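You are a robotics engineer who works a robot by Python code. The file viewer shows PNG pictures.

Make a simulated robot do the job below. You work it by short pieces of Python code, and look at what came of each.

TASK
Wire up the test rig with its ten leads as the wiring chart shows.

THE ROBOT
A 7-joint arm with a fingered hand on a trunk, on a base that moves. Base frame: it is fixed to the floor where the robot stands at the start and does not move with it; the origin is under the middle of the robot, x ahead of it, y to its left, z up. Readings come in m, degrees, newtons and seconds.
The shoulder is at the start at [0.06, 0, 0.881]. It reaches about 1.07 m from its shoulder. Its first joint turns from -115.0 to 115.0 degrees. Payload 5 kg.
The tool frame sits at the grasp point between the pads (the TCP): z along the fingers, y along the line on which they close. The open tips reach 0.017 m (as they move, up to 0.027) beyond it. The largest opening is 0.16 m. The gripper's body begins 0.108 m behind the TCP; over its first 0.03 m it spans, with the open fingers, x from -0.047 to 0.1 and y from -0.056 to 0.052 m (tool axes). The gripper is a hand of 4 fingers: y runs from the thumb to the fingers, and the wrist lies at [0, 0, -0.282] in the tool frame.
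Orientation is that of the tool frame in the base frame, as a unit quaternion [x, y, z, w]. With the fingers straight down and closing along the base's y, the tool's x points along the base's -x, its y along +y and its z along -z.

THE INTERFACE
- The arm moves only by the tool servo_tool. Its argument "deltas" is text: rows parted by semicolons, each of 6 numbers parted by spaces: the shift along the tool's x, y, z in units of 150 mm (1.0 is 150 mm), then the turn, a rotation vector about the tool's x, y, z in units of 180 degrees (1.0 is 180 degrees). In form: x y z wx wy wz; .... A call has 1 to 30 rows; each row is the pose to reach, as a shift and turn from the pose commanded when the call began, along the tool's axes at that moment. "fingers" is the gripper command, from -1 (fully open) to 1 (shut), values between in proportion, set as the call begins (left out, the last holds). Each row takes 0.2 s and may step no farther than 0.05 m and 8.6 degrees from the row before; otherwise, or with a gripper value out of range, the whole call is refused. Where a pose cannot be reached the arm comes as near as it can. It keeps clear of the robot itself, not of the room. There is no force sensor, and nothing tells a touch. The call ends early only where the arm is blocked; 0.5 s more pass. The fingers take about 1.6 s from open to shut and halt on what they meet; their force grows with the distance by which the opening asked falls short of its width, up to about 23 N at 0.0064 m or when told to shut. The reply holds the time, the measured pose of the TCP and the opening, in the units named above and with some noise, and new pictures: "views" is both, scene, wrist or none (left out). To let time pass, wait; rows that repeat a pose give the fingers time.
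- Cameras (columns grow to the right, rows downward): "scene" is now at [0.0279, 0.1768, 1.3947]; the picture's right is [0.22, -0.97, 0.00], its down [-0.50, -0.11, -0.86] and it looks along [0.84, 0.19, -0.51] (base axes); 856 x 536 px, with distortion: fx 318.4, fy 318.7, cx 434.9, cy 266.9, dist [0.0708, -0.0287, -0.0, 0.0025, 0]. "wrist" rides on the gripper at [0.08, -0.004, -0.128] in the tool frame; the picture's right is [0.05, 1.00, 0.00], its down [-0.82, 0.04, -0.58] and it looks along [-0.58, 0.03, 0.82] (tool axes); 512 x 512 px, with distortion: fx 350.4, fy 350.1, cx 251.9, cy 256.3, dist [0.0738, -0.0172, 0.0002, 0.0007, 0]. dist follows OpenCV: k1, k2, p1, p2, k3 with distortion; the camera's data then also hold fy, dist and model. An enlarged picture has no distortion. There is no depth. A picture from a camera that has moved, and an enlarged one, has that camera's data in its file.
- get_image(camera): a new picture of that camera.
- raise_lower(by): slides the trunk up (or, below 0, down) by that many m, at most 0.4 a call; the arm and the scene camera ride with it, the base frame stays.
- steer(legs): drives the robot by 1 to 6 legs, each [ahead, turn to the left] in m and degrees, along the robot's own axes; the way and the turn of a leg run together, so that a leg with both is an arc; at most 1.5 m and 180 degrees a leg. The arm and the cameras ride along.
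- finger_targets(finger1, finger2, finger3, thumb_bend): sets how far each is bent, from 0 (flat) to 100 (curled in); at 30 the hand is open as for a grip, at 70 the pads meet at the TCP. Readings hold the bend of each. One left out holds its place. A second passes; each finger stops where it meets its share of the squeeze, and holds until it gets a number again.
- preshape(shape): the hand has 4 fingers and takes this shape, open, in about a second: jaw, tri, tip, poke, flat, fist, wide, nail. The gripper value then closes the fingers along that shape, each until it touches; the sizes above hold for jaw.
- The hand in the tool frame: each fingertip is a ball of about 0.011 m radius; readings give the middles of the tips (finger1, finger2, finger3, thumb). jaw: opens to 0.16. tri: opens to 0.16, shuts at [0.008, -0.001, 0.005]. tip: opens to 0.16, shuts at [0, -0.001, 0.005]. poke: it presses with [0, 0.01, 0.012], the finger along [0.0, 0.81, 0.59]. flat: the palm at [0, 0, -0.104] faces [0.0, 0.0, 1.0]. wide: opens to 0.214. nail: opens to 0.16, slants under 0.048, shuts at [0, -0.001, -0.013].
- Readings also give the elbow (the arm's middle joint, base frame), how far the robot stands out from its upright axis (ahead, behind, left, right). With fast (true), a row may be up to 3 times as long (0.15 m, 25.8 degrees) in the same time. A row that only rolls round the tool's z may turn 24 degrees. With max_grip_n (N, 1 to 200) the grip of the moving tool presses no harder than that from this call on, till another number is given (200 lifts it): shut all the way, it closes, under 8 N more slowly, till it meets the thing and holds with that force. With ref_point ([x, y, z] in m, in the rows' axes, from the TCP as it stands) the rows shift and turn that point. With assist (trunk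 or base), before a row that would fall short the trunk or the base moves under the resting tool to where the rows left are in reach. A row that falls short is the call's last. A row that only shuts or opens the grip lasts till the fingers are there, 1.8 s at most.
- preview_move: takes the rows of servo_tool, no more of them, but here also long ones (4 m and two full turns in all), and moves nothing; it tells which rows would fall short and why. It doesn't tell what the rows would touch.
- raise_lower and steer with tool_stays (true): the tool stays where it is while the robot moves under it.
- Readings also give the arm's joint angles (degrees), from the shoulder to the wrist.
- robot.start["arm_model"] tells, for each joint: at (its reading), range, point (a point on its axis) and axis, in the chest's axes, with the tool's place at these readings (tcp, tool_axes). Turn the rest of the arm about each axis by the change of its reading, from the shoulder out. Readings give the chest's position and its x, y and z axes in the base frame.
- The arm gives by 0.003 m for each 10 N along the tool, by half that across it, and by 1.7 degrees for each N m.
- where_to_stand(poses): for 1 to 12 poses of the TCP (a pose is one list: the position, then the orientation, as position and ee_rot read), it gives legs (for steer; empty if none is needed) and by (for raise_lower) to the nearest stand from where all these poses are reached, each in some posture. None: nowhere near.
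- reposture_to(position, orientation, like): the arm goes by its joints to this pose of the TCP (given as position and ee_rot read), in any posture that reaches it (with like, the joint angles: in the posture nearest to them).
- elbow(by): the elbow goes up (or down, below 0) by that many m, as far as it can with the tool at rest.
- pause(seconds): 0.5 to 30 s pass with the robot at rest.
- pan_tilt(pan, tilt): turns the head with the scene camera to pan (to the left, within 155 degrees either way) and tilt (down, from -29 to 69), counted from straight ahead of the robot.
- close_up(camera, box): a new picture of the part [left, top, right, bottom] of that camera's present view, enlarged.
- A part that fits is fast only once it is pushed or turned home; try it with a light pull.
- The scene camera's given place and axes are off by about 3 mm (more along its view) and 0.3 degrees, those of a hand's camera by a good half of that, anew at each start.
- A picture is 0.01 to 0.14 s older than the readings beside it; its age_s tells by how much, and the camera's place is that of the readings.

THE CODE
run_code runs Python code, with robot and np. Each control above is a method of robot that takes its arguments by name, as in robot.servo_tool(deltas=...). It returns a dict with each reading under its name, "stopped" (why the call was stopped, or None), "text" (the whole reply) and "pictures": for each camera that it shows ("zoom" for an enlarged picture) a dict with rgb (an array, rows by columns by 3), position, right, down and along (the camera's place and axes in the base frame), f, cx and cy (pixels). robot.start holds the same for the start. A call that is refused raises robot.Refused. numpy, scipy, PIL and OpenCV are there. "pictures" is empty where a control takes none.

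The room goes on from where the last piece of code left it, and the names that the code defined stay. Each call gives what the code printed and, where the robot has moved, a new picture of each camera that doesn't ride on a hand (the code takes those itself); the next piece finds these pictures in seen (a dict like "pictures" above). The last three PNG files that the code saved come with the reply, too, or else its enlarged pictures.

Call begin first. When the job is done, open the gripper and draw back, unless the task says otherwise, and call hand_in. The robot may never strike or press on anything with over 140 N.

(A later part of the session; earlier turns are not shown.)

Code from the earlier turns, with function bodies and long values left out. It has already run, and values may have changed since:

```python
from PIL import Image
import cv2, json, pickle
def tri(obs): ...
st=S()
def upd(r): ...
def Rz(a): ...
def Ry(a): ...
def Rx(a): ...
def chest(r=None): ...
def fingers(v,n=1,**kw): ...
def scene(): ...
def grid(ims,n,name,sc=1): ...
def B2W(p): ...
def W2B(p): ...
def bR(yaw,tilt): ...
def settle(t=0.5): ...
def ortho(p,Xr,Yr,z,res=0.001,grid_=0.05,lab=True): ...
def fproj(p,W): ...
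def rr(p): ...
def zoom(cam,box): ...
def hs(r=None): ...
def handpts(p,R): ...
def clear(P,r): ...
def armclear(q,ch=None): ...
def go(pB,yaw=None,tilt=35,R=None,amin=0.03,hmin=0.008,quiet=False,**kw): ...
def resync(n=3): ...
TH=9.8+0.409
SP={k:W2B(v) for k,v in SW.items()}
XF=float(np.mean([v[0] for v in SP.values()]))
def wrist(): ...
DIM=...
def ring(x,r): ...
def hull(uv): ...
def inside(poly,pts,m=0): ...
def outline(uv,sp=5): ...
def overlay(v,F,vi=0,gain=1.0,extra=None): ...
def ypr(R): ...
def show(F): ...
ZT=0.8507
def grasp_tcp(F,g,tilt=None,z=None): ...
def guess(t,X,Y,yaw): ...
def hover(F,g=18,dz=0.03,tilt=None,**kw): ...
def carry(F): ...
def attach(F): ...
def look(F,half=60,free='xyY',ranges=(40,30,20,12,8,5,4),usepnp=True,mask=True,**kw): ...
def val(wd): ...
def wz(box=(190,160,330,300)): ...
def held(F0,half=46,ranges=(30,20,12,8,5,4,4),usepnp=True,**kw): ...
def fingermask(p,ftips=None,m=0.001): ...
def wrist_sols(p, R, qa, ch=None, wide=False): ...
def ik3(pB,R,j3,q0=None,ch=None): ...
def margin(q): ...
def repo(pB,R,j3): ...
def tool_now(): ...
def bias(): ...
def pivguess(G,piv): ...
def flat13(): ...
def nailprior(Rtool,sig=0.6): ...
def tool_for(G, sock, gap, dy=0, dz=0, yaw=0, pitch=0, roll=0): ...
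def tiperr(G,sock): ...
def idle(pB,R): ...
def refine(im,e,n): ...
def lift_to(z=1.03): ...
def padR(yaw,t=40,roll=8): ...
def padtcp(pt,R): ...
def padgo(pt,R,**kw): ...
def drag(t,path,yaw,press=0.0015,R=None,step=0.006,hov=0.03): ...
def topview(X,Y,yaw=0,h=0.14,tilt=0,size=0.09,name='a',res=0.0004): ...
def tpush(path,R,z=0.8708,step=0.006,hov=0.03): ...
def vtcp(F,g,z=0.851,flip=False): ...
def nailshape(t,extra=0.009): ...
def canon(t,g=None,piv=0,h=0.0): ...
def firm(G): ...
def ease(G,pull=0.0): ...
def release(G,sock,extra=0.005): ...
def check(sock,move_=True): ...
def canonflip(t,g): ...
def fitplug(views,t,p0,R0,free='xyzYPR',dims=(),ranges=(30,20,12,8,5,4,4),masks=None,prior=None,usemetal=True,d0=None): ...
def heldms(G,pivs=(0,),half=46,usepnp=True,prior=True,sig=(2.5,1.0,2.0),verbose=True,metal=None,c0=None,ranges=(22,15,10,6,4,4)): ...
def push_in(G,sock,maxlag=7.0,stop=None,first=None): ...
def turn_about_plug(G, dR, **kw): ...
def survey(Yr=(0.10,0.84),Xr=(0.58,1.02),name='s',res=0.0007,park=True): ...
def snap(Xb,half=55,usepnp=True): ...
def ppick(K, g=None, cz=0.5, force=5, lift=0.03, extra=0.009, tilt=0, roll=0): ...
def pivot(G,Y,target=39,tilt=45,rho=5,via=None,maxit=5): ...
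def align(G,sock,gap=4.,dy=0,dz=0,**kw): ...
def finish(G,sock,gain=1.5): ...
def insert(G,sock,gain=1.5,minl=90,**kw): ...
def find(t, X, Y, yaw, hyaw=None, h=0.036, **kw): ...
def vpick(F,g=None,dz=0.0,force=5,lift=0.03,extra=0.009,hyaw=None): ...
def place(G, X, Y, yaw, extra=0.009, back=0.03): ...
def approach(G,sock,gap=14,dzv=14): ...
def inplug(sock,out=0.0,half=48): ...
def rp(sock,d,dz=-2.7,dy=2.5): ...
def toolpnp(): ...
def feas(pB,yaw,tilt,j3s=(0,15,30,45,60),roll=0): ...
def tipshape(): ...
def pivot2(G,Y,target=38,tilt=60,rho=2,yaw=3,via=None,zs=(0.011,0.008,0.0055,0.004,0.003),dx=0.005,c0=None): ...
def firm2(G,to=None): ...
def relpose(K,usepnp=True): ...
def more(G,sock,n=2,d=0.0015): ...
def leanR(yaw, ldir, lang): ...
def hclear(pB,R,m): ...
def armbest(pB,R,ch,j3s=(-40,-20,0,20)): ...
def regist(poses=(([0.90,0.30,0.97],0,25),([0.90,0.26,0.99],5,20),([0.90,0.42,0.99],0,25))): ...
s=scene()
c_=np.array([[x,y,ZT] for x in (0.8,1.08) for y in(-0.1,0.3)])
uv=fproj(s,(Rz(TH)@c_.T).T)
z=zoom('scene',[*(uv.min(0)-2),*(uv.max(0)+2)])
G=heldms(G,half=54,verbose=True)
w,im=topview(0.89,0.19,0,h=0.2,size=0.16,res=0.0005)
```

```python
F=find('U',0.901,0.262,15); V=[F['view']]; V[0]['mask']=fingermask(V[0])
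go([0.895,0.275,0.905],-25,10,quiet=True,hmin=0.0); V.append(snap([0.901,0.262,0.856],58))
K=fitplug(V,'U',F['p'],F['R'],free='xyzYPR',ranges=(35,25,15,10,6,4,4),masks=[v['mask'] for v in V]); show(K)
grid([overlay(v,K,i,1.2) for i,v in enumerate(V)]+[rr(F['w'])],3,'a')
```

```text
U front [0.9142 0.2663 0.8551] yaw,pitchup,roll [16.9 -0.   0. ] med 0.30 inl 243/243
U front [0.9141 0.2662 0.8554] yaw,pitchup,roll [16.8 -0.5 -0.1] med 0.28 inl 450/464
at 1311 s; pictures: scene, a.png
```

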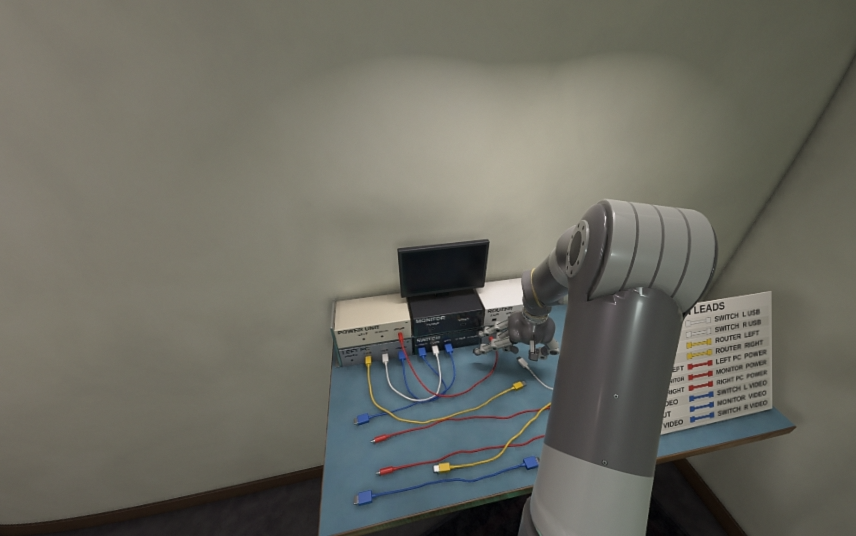

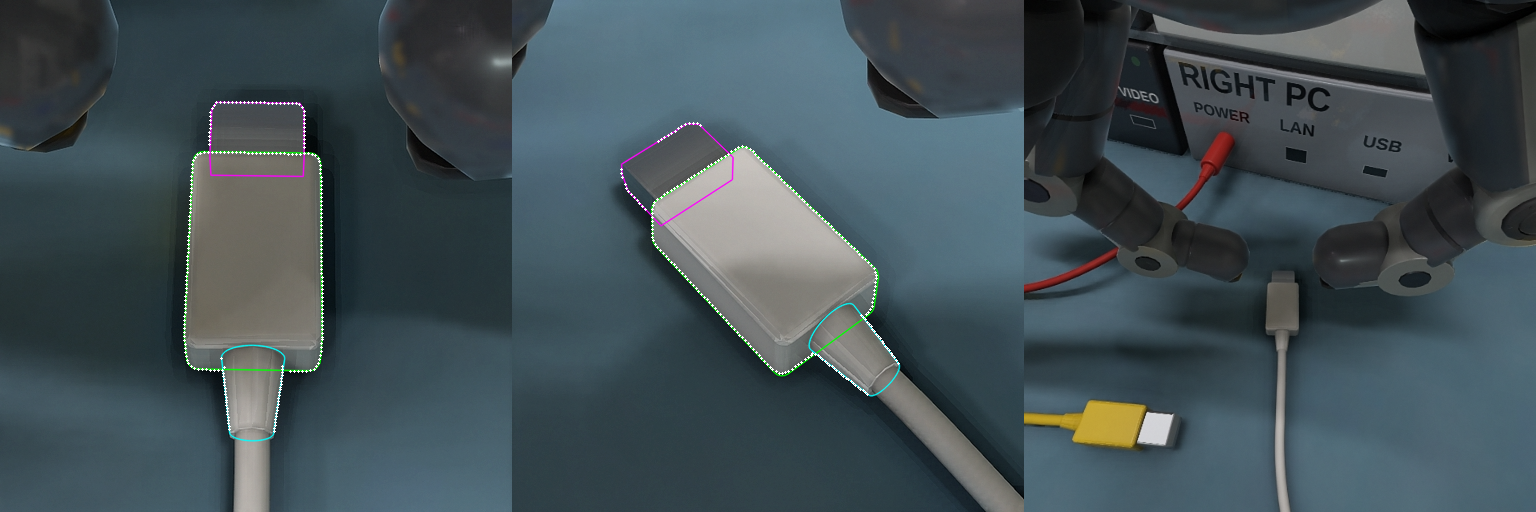

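```python
go([0.895,0.262,0.93],10,0,quiet=True)
c,C=chest()
def chk(name,pB,R,ch,j3s=(-20,0,20,40)):
    s_=''
    for j in j3s:
        q=ik3(pB,R,j,ch=ch); s_+=' | none' if q is None else ' | %d: j4 %d j5 %d j6 %d j7 %d %s%d'%(j,q[3],q[4],q[5],q[6],armclear(q,ch)[0][:2],armclear(q,ch)[1]*1000)
    print(name,s_,'hand-chart',clear(*handpts(B2W(pB),R))['chart'])
for dx,dz in((0,0),(0,-0.12),(0,-0.22),(-0.14,-0.12)):
    ch=(c+B2W([dx,0,dz]),C); print(dx,dz)
    chk(' pivot',[1.004,0.27,1.006],bR(0,48)@Rx(-4),ch); chk(' RP_U ',[0.95,0.237,0.875],bR(0,38),ch); chk(' RP_V ',[0.95,0.189,0.875],bR(0,35),ch); chk(' W2R  ',[0.93,0.03,0.856],bR(-45,0),ch)
```

```text
0 0
 pivot  | -20: j4 116 j5 82 j6 39 j7 147 ch82 | 0: j4 116 j5 80 j6 31 j7 149 ch83 | none | 40: j4 116 j5 69 j6 14 j7 160 ch88 hand-chart 0.087
 RP_U   | none | none | none | 40: j4 118 j5 152 j6 1 j7 73 ch15 hand-chart 0.066
 RP_V   | -20: j4 111 j5 77 j6 36 j7 147 ch-13 | none | 20: j4 111 j5 55 j6 14 j7 168 ch-1 | 40: j4 111 j5 -13 j6 8 j7 -126 ch-5 hand-chart 0.027
 W2R    | -20: j4 60 j5 -1 j6 74 j7 -117 ch47 | 0: j4 60 j5 -20 j6 72 j7 -106 ch42 | 20: j4 60 j5 -40 j6 74 j7 -98 ch35 | 40: j4 60 j5 -61 j6 80 j7 -91 ch23 hand-chart 0.088
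0 -0.12
 pivot  | -20: j4 109 j5 54 j6 40 j7 176 ch88 | 0: j4 109 j5 50 j6 36 j7 -179 ch88 | 20: j4 109 j5 45 j6 33 j7 -174 ch86 | 40: j4 109 j5 37 j6 29 j7 -167 ch82 hand-chart 0.087
 RP_U   | -20: j4 116 j5 61 j6 33 j7 167 ch42 | 0: j4 116 j5 54 j6 27 j7 174 ch46 | 20: j4 116 j5 43 j6 22 j7 -175 ch50 | 40: j4 116 j5 22 j6 17 j7 -154 ch46 hand-chart 0.066
 RP_V   | -20: j4 109 j5 49 j6 39 j7 173 ch1 | 0: j4 109 j5 40 j6 33 j7 -177 ch1 | 20: j4 109 j5 27 j6 28 j7 -164 ch1 | 40: j4 109 j5 5 j6 24 j7 -145 ch1 hand-chart 0.027
 W2R    | -20: j4 55 j5 -10 j6 89 j7 -120 ch21 | 0: j4 55 j5 -25 j6 87 j7 -112 ch20 | 20: j4 55 j5 -42 j6 89 j7 -105 ch15 | 40: j4 55 j5 -61 j6 93 j7 -99 ch6 hand-chart 0.088
0 -0.22
 pivot  | -20: j4 100 j5 35 j6 49 j7 -166 ch82 | 0: j4 100 j5 32 j6 47 j7 -163 ch81 | 20: j4 100 j5 29 j6 45 j7 -160 ch79 | 40: j4 100 j5 24 j6 43 j7 -156 ch78 hand-chart 0.087
 RP_U   | -20: j4 111 j5 36 j6 40 j7 -169 ch50 | 0: j4 111 j5 31 j6 38 j7 -164 ch50 | 20: j4 111 j5 25 j6 35 j7 -159 ch49 | 40: j4 111 j5 16 j6 33 j7 -151 ch44 hand-chart 0.066
 RP_V   | -20: j4 103 j5 30 j6 48 j7 -170 ch1 | 0: j4 103 j5 23 j6 44 j7 -164 ch1 | 20: j4 103 j5 15 j6 41 j7 -157 ch1 | 40: j4 103 j5 4 j6 39 j7 -147 ch1 hand-chart 0.027
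 W2R    | -20: j4 43 j5 -18 j6 106 j7 -126 ch-14 | 0: j4 43 j5 -33 j6 105 j7 -120 ch-17 | 20: j4 43 j5 -49 j6 106 j7 -114 ch-19 | 40: j4 43 j5 -66 j6 110 j7 -110 ch-22 hand-chart 0.088
-0.14 -0.12
 pivot  | -20: j4 85 j5 49 j6 42 j7 -169 ch83 | 0: j4 85 j5 37 j6 36 j7 -159 ch79 | 20: j4 85 j5 21 j6 31 j7 -147 ch74 | 40: j4 85 j5 -2 j6 28 j7 -129 ch70 hand-chart 0.087
 RP_U   | -20: j4 93 j5 50 j6 36 j7 -171 ch50 | 0: j4 93 j5 34 j6 28 j7 -158 ch48 | 20: j4 93 j5 11 j6 23 j7 -139 ch38 | 40: j4 93 j5 -22 j6 23 j7 -112 ch28 hand-chart 0.066
 RP_V   | -20: j4 85 j5 41 j6 43 j7 -168 ch1 | 0: j4 85 j5 24 j6 36 j7 -155 ch1 | 20: j4 85 j5 3 j6 32 j7 -138 ch-1 | 40: j4 85 j5 -25 j6 33 j7 -119 ch-8 hand-chart 0.027
 W2R    | none | none | none | none hand-chart 0.088
at 1313 s; pictures: scene
```

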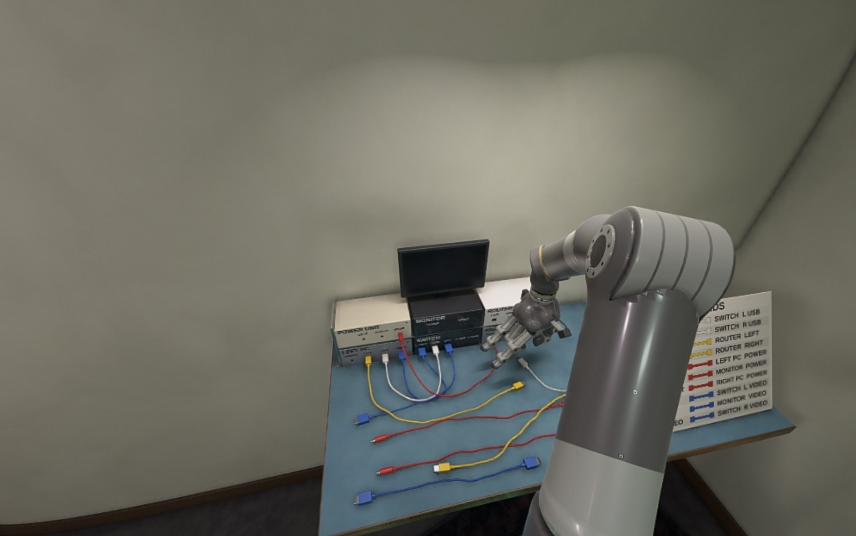

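```python
def trunk(zc):
    by=zc-W2B(chest()[0])[2]; cp,cR=st.cp.copy(),st.cR.copy()
    r=upd(robot.raise_lower(by=float(by),tool_stays=True)); resync(2); print('trunk',r['stopped'],W2B(chest()[0]),np.round((st.cp-cp)*1000,1),np.round(st.r['joint angles']))
go([0.88,0.29,0.96],5,5,quiet=True); trunk(0.90)
F=find('U',0.9015,0.2625,17)
G=vpick(F,g=20); st.G=G; i0=overlay(G['view'],G,gain=1.2); print(np.round(st.r['joint angles']))
grid([i0,rr(G['w'])],2,'a')
```

```text
trunk None [0.3385 0.5041 0.9015] [-1.5 -0.6  0.6] [  42.   12.   20.   89.  -28.   90. -144.]
U front [0.9143 0.2662 0.8551] yaw,pitchup,roll [17. -0.  0.] med 0.22 inl 248/248
bias [ 1.1672  0.3045 -0.6704] at grasp off by [-0.242  -1.3812  0.8945]
w 0.0063 bend [16.0, 73.0, 13.0, 58.0] [[0.03, 0.1077, -0.0012], [0.0001, 0.0138, -0.0112], [-0.0309, 0.1109, -0.0024], [0.0002, -0.019, -0.0127]]
ypr [16.8 -0.2  1.5] inl 171/172 c [-20.3   2.9   0.2] piv 0.2 side 0.0 roll -1.3 off [ 1.8 -0.1 -1. ] pnp 0
[  42.   21.   20.   88.  -32.   86. -152.]
at 1331 s; pictures: scene, a.png
```

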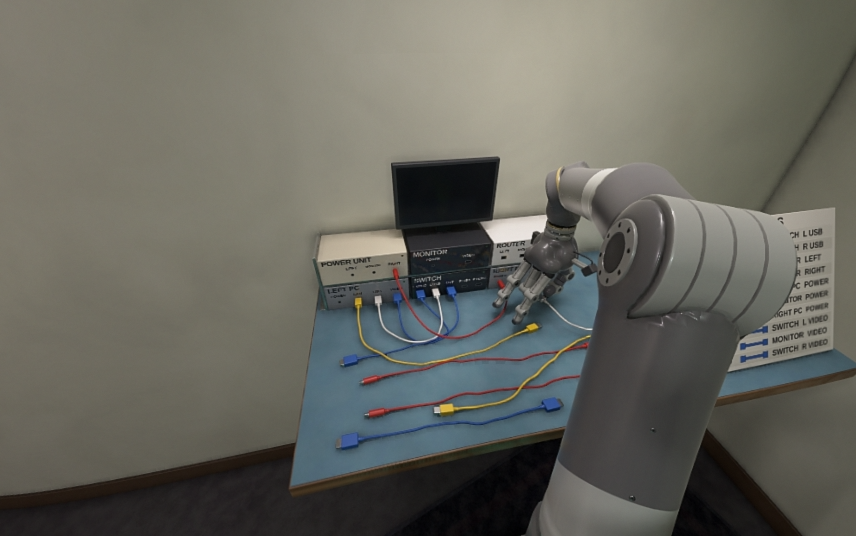

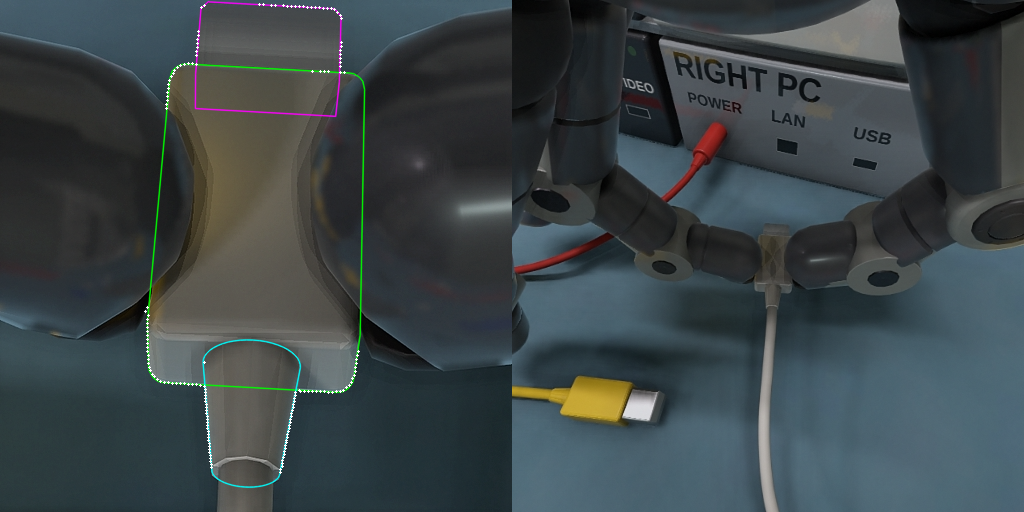

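```python
G,ims=pivot(G,0.275,target=38,tilt=49,rho=4,via=[([0.89,0.275,0.96],5,15)],maxit=2); st.G=G; hs()
grid(ims+[rr(G['w'])],3,'a'); print(np.round(st.r['joint angles']))
```

```text
ypr [-0.3  9.6 -0.1] inl 84/90 c [-18.1   3.3  -1.2] piv 39.7 side -2.6 roll 3.1 off [ 2.9 -1.7  1.3] pnp 2
w 0.0062 bend [22.0, 73.0, 13.0, 58.0] [[0.0297, 0.1009, 0.0008], [0.0001, 0.0138, -0.0112], [-0.0309, 0.1109, -0.0024], [-0.0005, -0.0177, -0.0141]]
[  49.    7.   18.  103.   34.   43. -163.]
at 1339 s; pictures: scene, a.png
```

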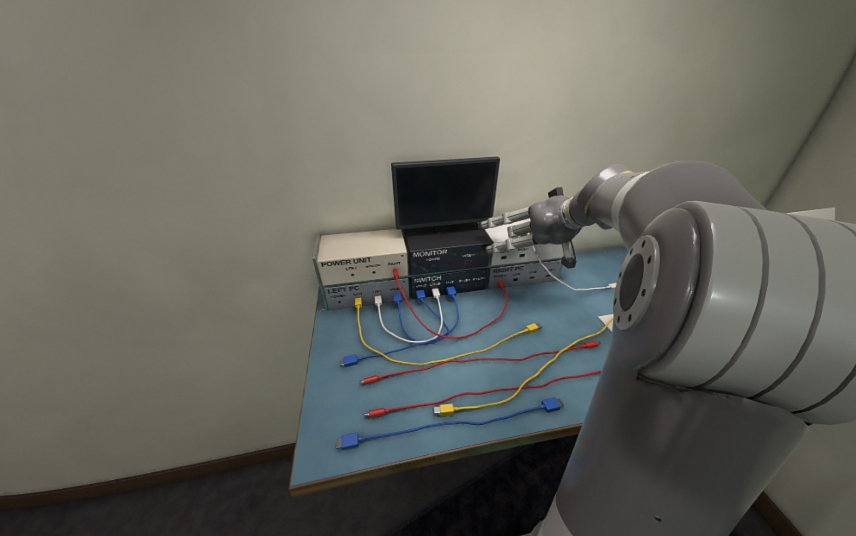

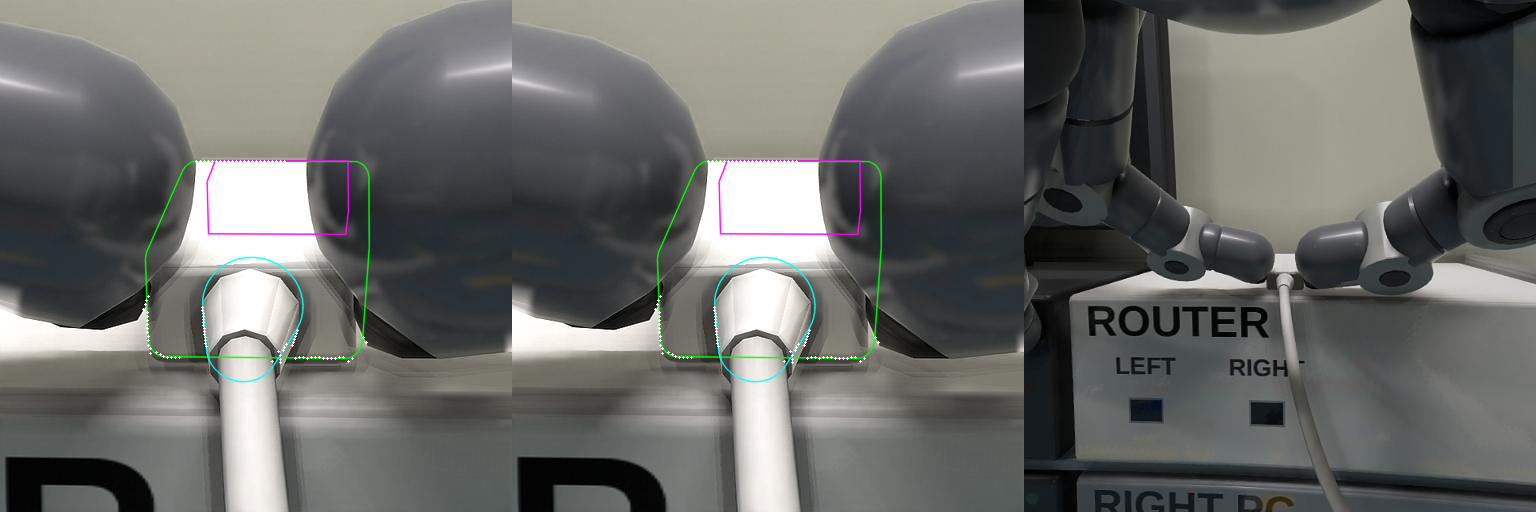

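```python
fingers(1,3,max_grip_n=200); p=W2B(st.cp)
go([p[0]-0.003,p[1],1.02],step=0.003,hmin=-0.03,quiet=True); go([XF-0.045,p[1],1.015],step=0.012,hmin=-0.03,quiet=True); flat13()
go([0.935,0.26,0.96],0,39,step=0.012,hmin=-0.01,quiet=True); go([0.94,0.245,0.905],0,39,step=0.012,hmin=-0.01)
G=heldms(canon('U',19.5,39,-0.5),(0,-5,5),sig=(1.5,1,1.5)); st.G=G
grid([overlay(G['view'],G,gain=1.2),rr(G['w'])],2,'a')
```

```text
at [0.9407 0.2443 0.903 ] q [  50.    7.   16.  112.   28.   38. -161.] arm ('chart', 0.062) err [ 0.7 -0.7 -2. ]
ypr [-0.   2.5  0.1] inl 89/97 c [-20.1   2.8   0.2] piv 36.7 side 0.4 roll 0.1 off [ 2.3 -1.3 -1.6] pnp 6
at 1348 s; pictures: scene, a.png
```

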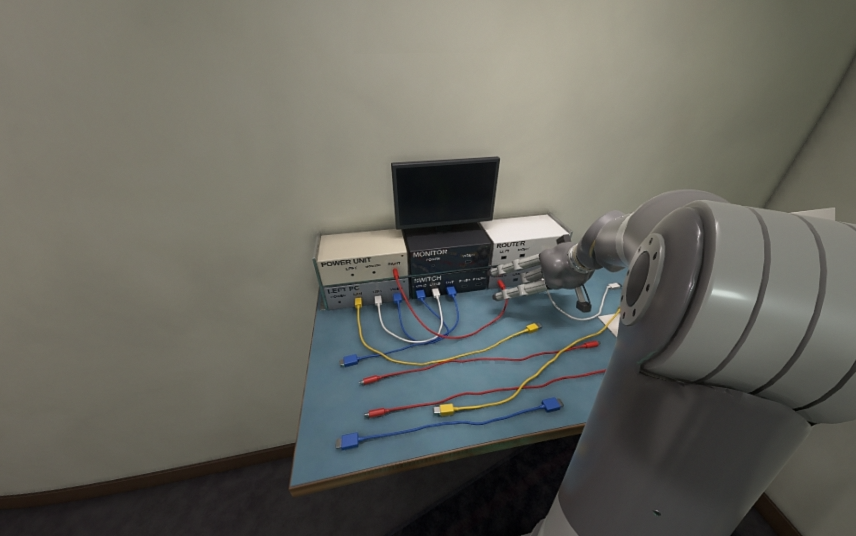

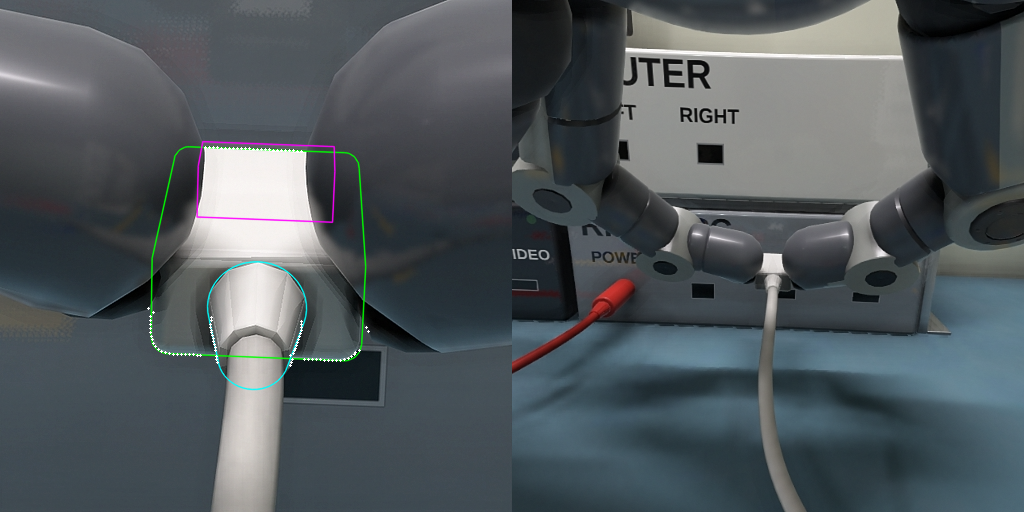

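```python
def check(sock,move_=True):
    if move_: go([0.925,SP[sock][1],SP[sock][2]+0.075],0,12,quiet=True,hmin=0.003)
    return inplug(sock,0,50)
sock='RP_U'; G=insert(G,sock,gain=1.2,minl=70); st.G=G
```

```text
finger3 to face -5.7 mm, finger1 over bench 8.0 mm
ypr [0.1 0.5 0.3] inl 100/101 c [-21.3   2.7   0.7] piv 36.2 side 0.5 roll -0.1 off [ 3.1 -1.  -0.7] pnp 2
tip [-9.7343 -0.8969 -0.9299] q [  52.   12.   19.  110.   22.   36. -156.]
ypr [-0.   0.1  0.5] inl 102/103 c [-21.5   2.6   0.8] piv 36.2 side 0.8 roll -0.2 off [ 2.7 -0.4 -1.4] pnp 2
  tip [-2.23  0.31 -0.89]
ypr [-0.2  0.1  0.4] inl 102/103 c [-21.5   2.7   0.8] piv 36.1 side 0.7 roll -0.2 off [ 2.7 -1.  -1. ] pnp 1
  tip [-2.21 -0.64  0.16]
ypr [-0.2  0.1  0.4] inl 102/103 c [-21.5   2.7   0.8] piv 36.1 side 0.7 roll -0.2 off [ 2.7 -1.5 -1. ] pnp 1
  tip [-2.19 -0.64  0.04]
  cmd 0.5 tip [0.1 0.  0.2] ypr [-0.   1.1  0.6] c [-21.6   2.6   0.8] piv 35.4 inl 103/104 off [ 2.2 -1.  -1.3]
  cmd 2.5 tip [ 1.3 -0.2  0.3] ypr [0.1 0.3 0.7] c [-21.6   2.6   0.8] piv 36.0 inl 101/102 off [ 1.3 -1.3 -0.7]
  cmd 4.5 tip [ 2.7 -0.   0.4] ypr [ 0.2 -0.1  0.9] c [-21.5   2.6   0.8] piv 36.3 inl 101/101 off [ 0.8 -1.2 -0.5]
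  cmd 6.5 tip [ 3.6 -0.2  0.3] ypr [ 0.3 -0.   1. ] c [-21.5   2.6   0.8] piv 36.3 inl 102/102 off [-0.3 -1.5 -0.5]
  cmd 8.5 tip [ 3.7 -0.3  0.2] ypr [0.3 0.1 1.1] c [-21.5   2.6   0.8] piv 36.0 inl 102/102 off [-2.2 -1.5 -0.8]
  cmd 10.5 tip [ 5.7 -0.2  0.2] ypr [ 0.9 -0.1  1.5] c [-21.5   2.6   0.7] piv 36.3 inl 101/101 off [-2.1 -1.7 -0.7]
  cmd 12.5 tip [7.1 1.5 0.1] ypr [1.5 0.1 1.6] c [-21.5   2.6   0.7] piv 36.2 inl 101/101 off [-2.7 -0.3 -1. ]
  cmd 14.5 tip [ 8.3 -0.2  0.2] ypr [ 1.3 -0.1  1.4] c [-21.5   2.6   0.8] piv 36.5 inl 102/102 off [-3.5 -1.9 -0.6]
  cmd 16.5 tip [ 8.4 -0.1  0.2] ypr [ 1.2 -0.6  1.3] c [-21.4   2.6   0.7] piv 36.9 inl 102/102 off [-5.3 -1.8 -0.4]
home
after light pull [ 8.3 -0.1  0.3] [ 0.8 -1.6 -0.4]
w 0.0195 bend [2.0, 71.0, 0.0, 56.0] [[0.0305, 0.1249, -0.015], [-0.0002, 0.0207, -0.0118], [-0.0304, 0.1247, -0.0152], [0.0005, -0.022, -0.0147]]
U front [0.994  0.2352 0.8745] yaw,pitchup,roll [0.9 0.1 1. ] med 0.16 inl 168/168
RP_U front vs face mm [ 0.6  0.2 -0.3]
at 1374 s; pictures: scene, a.png
```

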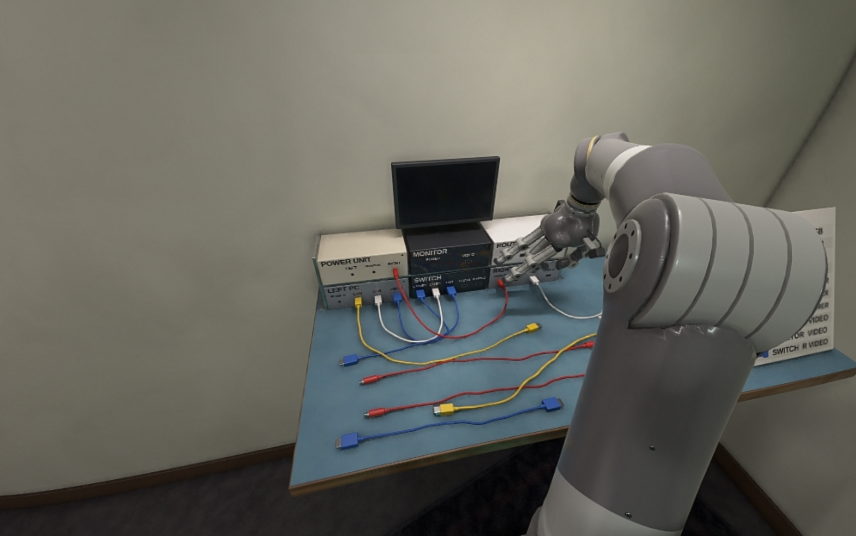

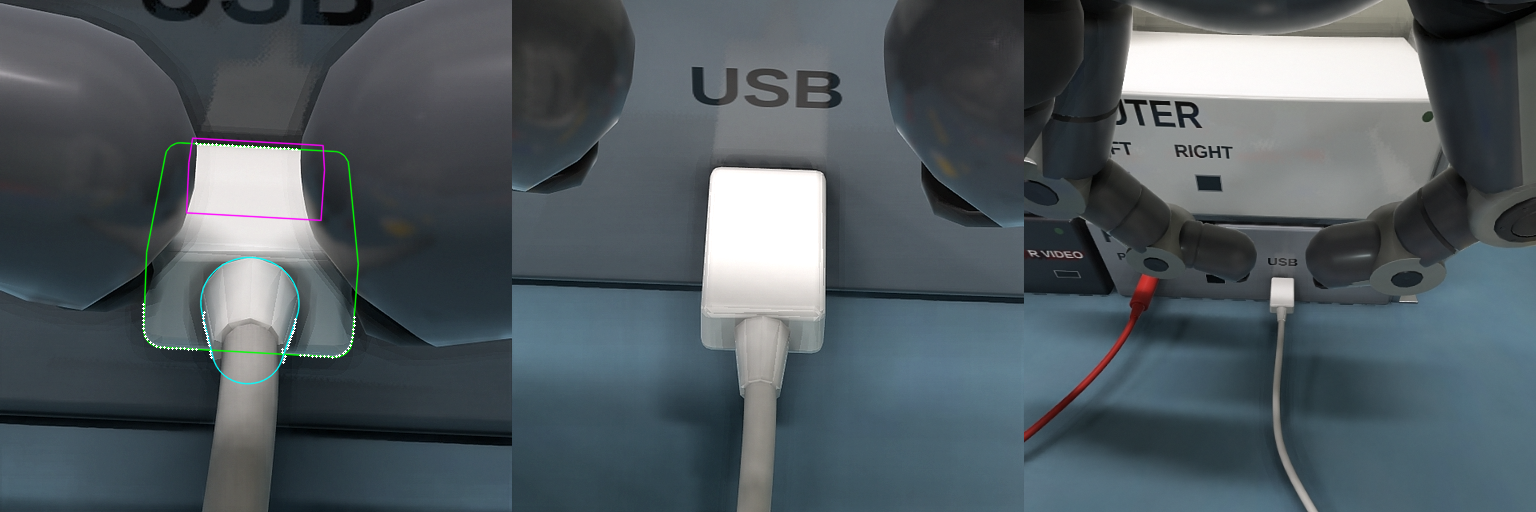

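```python
go([0.90,0.27,1.03],0,5,quiet=True); trunk(1.15)
go([0.92,0.12,1.04],-30,0); settle(); w=wrist()
im=ortho(w,(0.82,1.04),(-0.06,0.16),ZT+0.005,0.0004,0.02); grid([rr(w),cv2.resize(im,(512,512))],2,'a')
```

```text
trunk None [0.338  0.5052 1.1492] [1.6 0.3 1. ] [  39.   23.   15.  101.  -20.   61. -129.]
at [0.9195 0.119  1.0399] q [  39.   38.    5.   74.  -27.   81. -117.] arm ('wall', 0.113) err [-0.5 -1.  -0.1]
at 1383 s; pictures: scene, a.png
```

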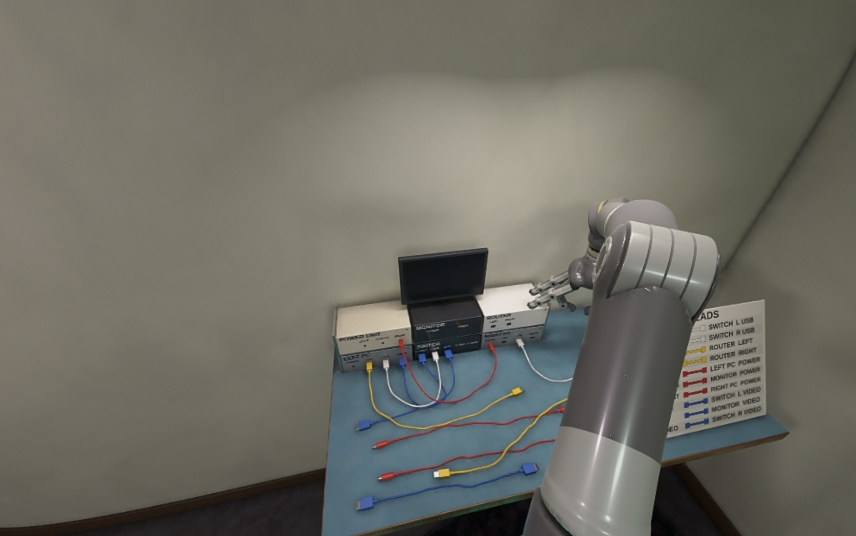

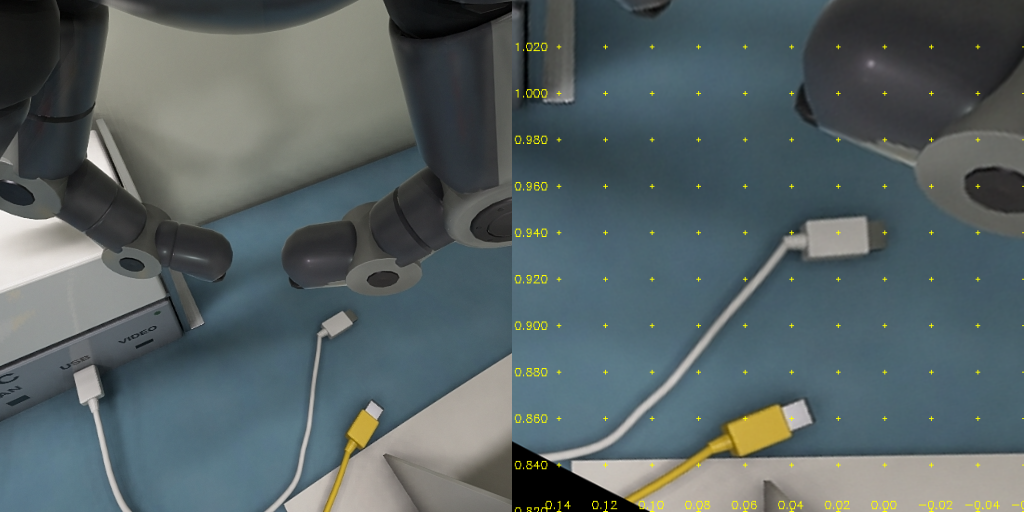

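```python
nailshape('U'); flat13()
go([0.935,0.07,1.04],-85,0,step=0.015); go([0.938,0.025,0.97],-87,0,step=0.012)
F=find('U',0.938,0.0205,-87,usepnp=False); i0=overlay(F['view'],F,gain=1.2); print(armclear(st.r['joint angles']))
if F['inl']>150:
    G=vpick(F,g=20); st.G=G; grid([i0,overlay(G['view'],G,gain=1.2),rr(G['w'])],3,'a')
else: grid([i0,rr(F['w'])],2,'a')
```

```text
at [0.9345 0.0694 1.0387] q [ 36.  45.  -7.  62. -21.  87. -72.] arm ('wall', 0.098) err [-0.5 -0.6 -1.3]
at [0.936  0.0248 0.9705] q [ 39.  54.  -7.  55. -18.  84. -71.] arm ('wall', 0.094) err [-2.  -0.2  0.5]
U front [0.9374 0.0073 0.8551] yaw,pitchup,roll [-85.8  -0.    0. ] med 0.53 inl 245/245
('chart', 0.065)
bias [-1.507  -2.0194 -0.7985] at grasp off by [-0.9145  0.3384 -0.237 ]
w 0.0069 bend [16.0, 73.0, 16.0, 58.0] [[0.0294, 0.1084, -0.002], [-0.0002, 0.0129, -0.0122], [-0.03, 0.1082, -0.0026], [-0.0002, -0.019, -0.0131]]
ypr [-86.1  -0.1   2.2] inl 214/220 c [-18.4   2.8  -0.3] piv 0.3 side 0.0 roll -2.1 off [-1.2 -2.8 -0.2] pnp 0
at 1400 s; pictures: scene, a.png
```

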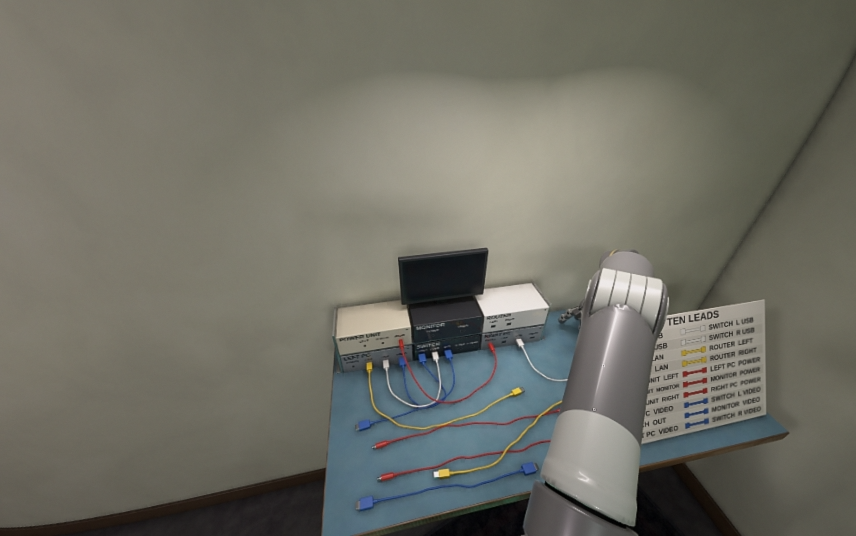

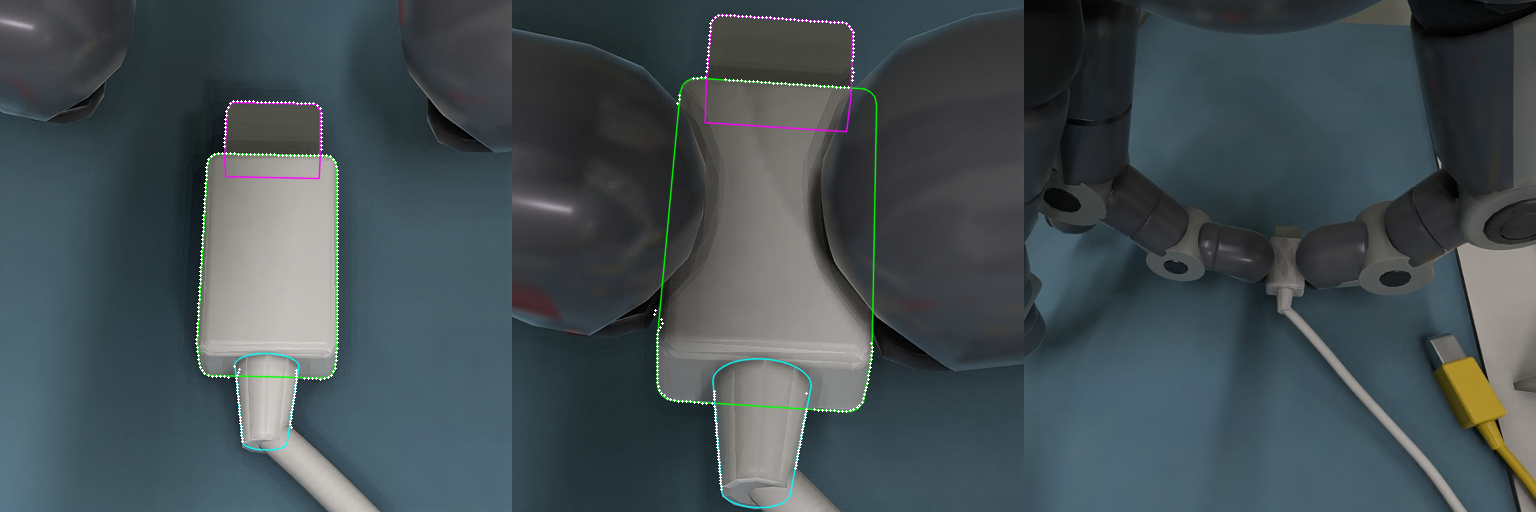

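```python
go([0.935,0.04,1.03],-80,0,step=0.012,quiet=True); go([0.915,0.16,1.04],-30,0,step=0.012,quiet=True); go([0.90,0.34,1.02],0,10,step=0.012)
trunk(0.92)
G=heldms(G,half=52,sig=(1.5,1,1.5))
G,ims=pivot(G,0.41,target=38,tilt=50,rho=4,maxit=3); st.G=G; hs()
grid(ims+[rr(G['w'])],3,'a'); print(np.round(st.r['joint angles']))
```

```text
at [0.9    0.3397 1.018 ] q [  35.   17.   17.  112.  -16.   49. -119.] arm ('mon', 0.147) err [ 0.  -0.3 -2. ]
trunk None [0.3383 0.5051 0.9209] [ 0.4 -1.7 -1.7] [  36.    8.   18.   89.  -26.   88. -134.]
ypr [-0.2  8.7  0.1] inl 149/158 c [-18.5   2.6  -0.2] piv 1.2 side 0.0 roll -0.4 off [-0.4  1.  -0.1] pnp 3
ypr [ 2.4 14.1  2. ] inl 102/111 c [-20.1   2.8  -0.2] piv 36.1 side 0.0 roll 0.6 off [1.1 0.8 2.2] pnp 2
ypr [ 0.6  9.6 -0.3] inl 78/85 c [-18.2   2.8  -1.4] piv 40.6 side -2.1 roll 3.2 off [0.2 0.6 4.7] pnp 2
w 0.0078 bend [22.0, 73.0, 22.0, 58.0] [[0.0301, 0.0999, 0.0025], [0.0005, 0.0143, -0.0105], [-0.0302, 0.101, 0.0009], [-0.0004, -0.0178, -0.0138]]
[  29.   -1.   13.  115.   37.   28. -149.]
at 1423 s; pictures: scene, a.png
```

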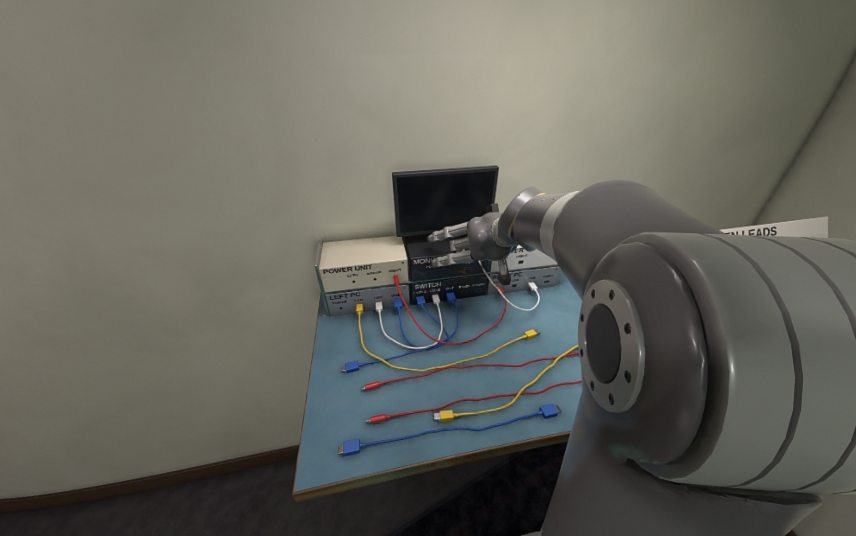

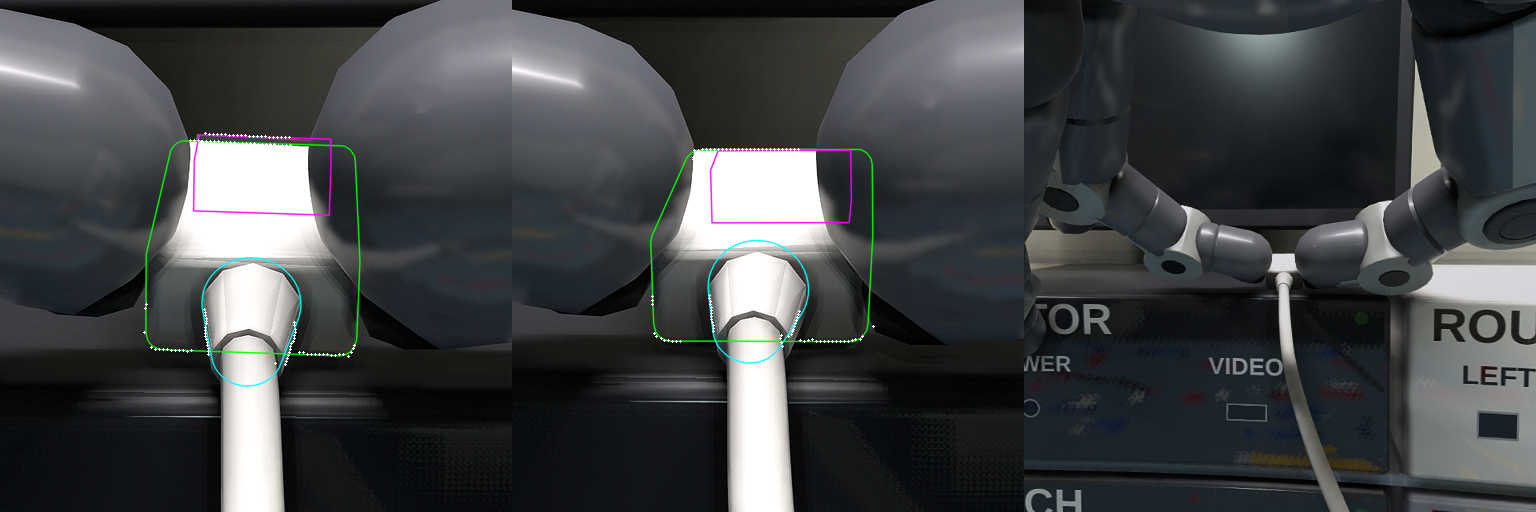

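```python
G=firm2(G,to=[0.94,0.425,0.97]); st.G=G; hs()
if G['inl']>70 and 31<G['piv']<44:
    sock='S_RU'; G=insert(G,sock,gain=1.2,minl=70); st.G=G
else: grid([overlay(G['view'],G,gain=1.2),rr(G['w'])],2,'a')
```

```text
ypr [-15.7  -8.7 -16.5] inl 10/14 c [-18.2   2.8  -1.6] piv 46.1 side -15.5 roll 13.9 off [0.  1.7 0. ] pnp 5
w 0.1275 bend [0.0, 77.0, 0.0, 84.0] [[0.0304, 0.1263, -0.0173], [0.001, 0.0052, -0.0143], [-0.0301, 0.1261, -0.0162], [-0.0012, -0.0126, -0.0133]]
at 1431 s; pictures: scene, a.png
```

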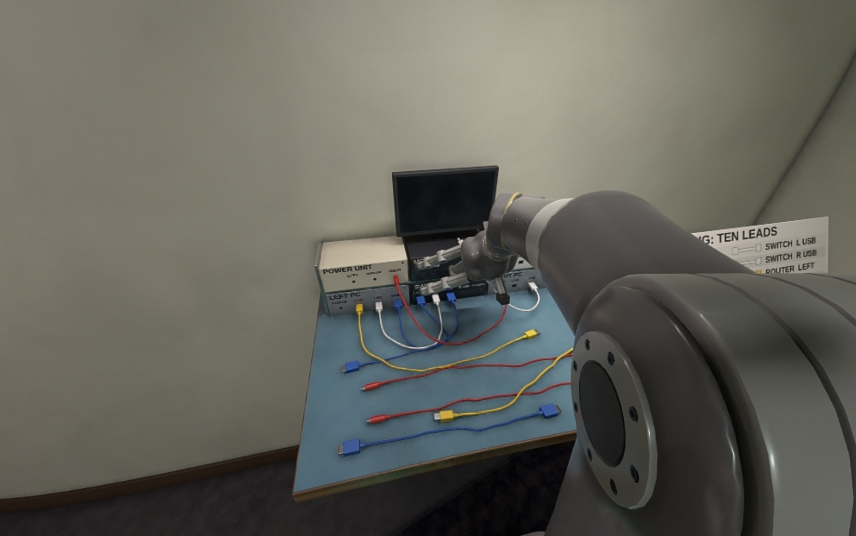

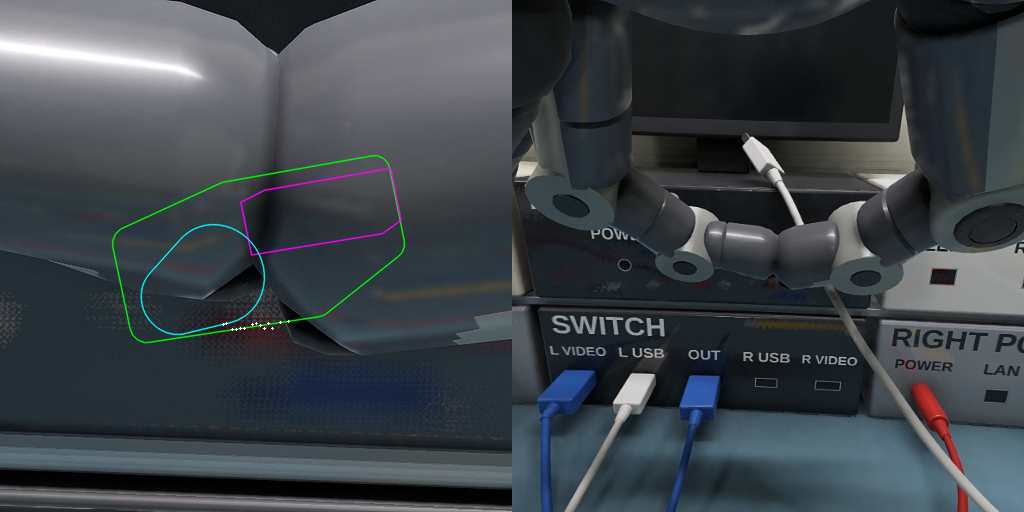

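```python
go([0.925,0.435,0.99],step=0.006,hmin=-0.01,quiet=True); nailshape('U',0.02); flat13()
go([0.95,0.435,1.045],0,36,step=0.008,hmin=-0.01,quiet=True)
Xc=np.array([1.003,0.433,1.013]); V=[snap(Xc,60)]
go([0.975,0.43,1.06],25,30,step=0.01,hmin=0.005,quiet=True); V.append(snap(Xc,55))
grid([v['rgb'] for v in V]+[rr(V[-1]['raw'])],3,'a')
```

```text
at 1440 s; pictures: scene, a.png
```

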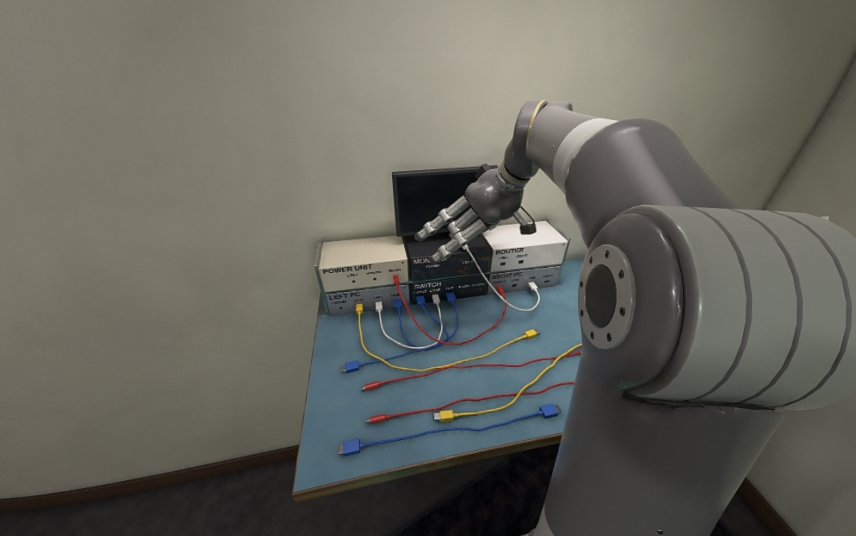

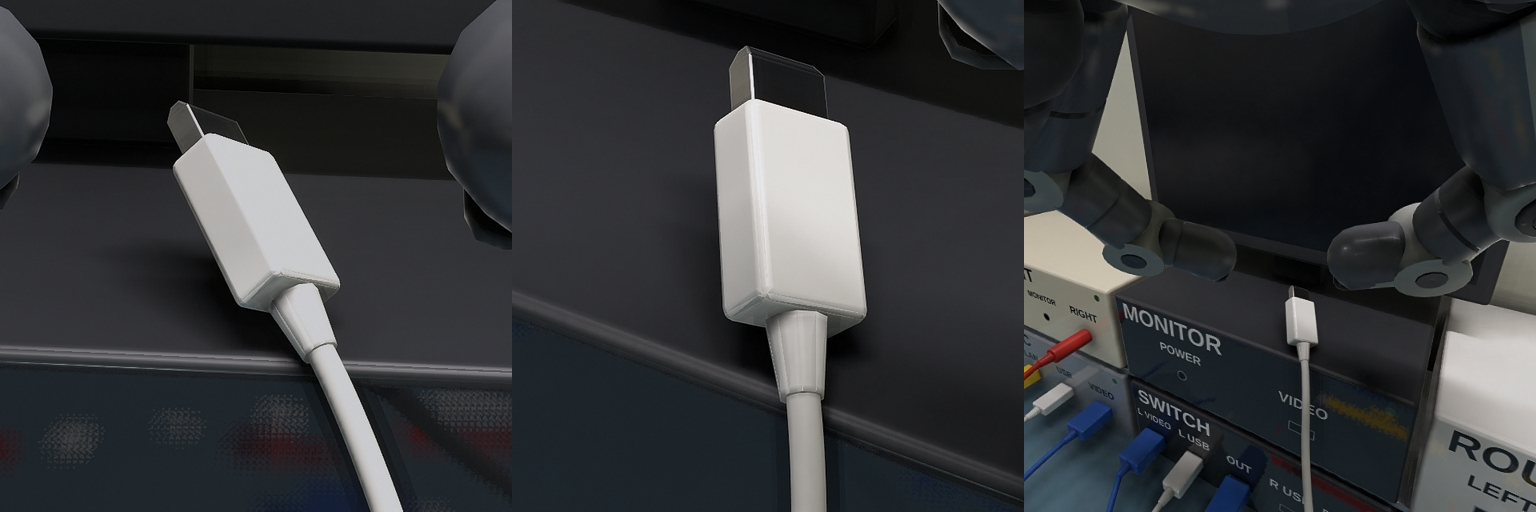

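```python
def multifit(V,t,rear,yaws,pits,rolls,metal=True):
    best=None
    for yw in yaws:
      for pit in pits:
        for ro in rolls:
            R0=Rz(TH+yw)@Ry(-pit)@Rx(ro); p0=B2W(rear)+R0[:,0]*DIM[t]['L']/1000
            try: K=fitplug(V,t,p0,R0,free='xyzYPR' if t!='P' else 'xyzYP',ranges=(50,35,25,15,10,6,4,4),masks=[v['mask'] for v in V],usemetal=metal)
            except Exception as e: continue
            if best is None or K['inl']>best['inl']: best=K
    show(best); print('rear',W2B(best['p']-best['R'][:,0]*DIM[t]['L']/1000)); return best
rear=tri([(V[0],(288,297)),(V[1],(283,315))]); print(rear)
rear=W2B(rear[0] if isinstance(rear,tuple) else rear)
K=multifit(V,'U',rear,(30,),(25,),(20,35),metal=False)
grid([overlay(v,K,i,1.0) for i,v in enumerate(V)],2,'a')
```

```text
(array([0.9092, 0.5988, 1.008 ]), [3.1758491072170114e-05, 3.175849107237482e-05])
U front [1.0184 0.4389 1.022 ] yaw,pitchup,roll [31.2 31.7 33.1] med 0.26 inl 358/362
rear [0.9995 0.4274 1.0084]
at 1440 s; pictures: a.png
```

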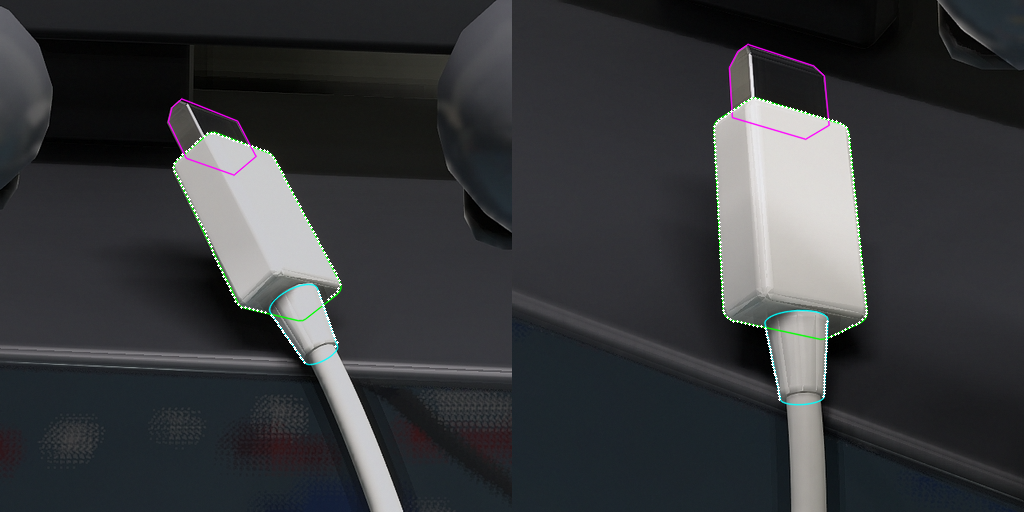

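```python
Rp=Rz(TH+24)@Ry(-31)@Rx(19); R=Rp@np.diag([-1.,1,-1])
p=W2B(K['p']-K['R'][:,0]*0.019+Rp@np.array([0,0.0022,-0.001])); up=W2B(Rp[:,2]); print(p,clear(*handpts(B2W(p),R)))
fingers(val(0.027),max_grip_n=200)
go(p+up*0.028,R=R,hmin=-0.01,step=0.008); b=bias(); print(b*1000)
go(p+up*0.010-b*0.7,hmin=-0.03,step=0.004,quiet=True)
q,n,t,_=toolpnp(); e=t-(p+up*0.010); print(n,e*1000)
go(W2B(st.cp)-up*0.010-e*0.8,hmin=-0.03,step=0.002,quiet=True)
H=attach(K); H['piv']=0; H=heldms(H,half=56,prior=False,sig=(3,3,3),metal=False); print('TCP error',np.round((W2B(H['tool'][0])-p)*1000,1))
grid([overlay(H['view'],H,gain=1.2),rr(H['w'])],2,'a')
```

```text
[1.0037 0.4328 1.0119] {'table': 0.138, 'rig': -0.015, 'mon': 0.016, 'chart': 0.192, 'wall': 0.076}
at [0.9941 0.4205 1.0342] q [  41.   20.   22.   79.    2.   90. -171.] arm ('mon', 0.088) err [-0.9  1.6 -0.4]
[-0.5699  0.842   0.9915]
3 [-0.0534 -0.3634  0.5337]
ypr [31.  32.3 32. ] inl 238/238 c [-19.7   2.4  -1. ] piv 0.7 side 6.0 roll -16.8 off [-0.2  0.9  0.3] pnp 3
TCP error [ 0.2  0.6 -0.8]
at 1447 s; pictures: scene, a.png
```

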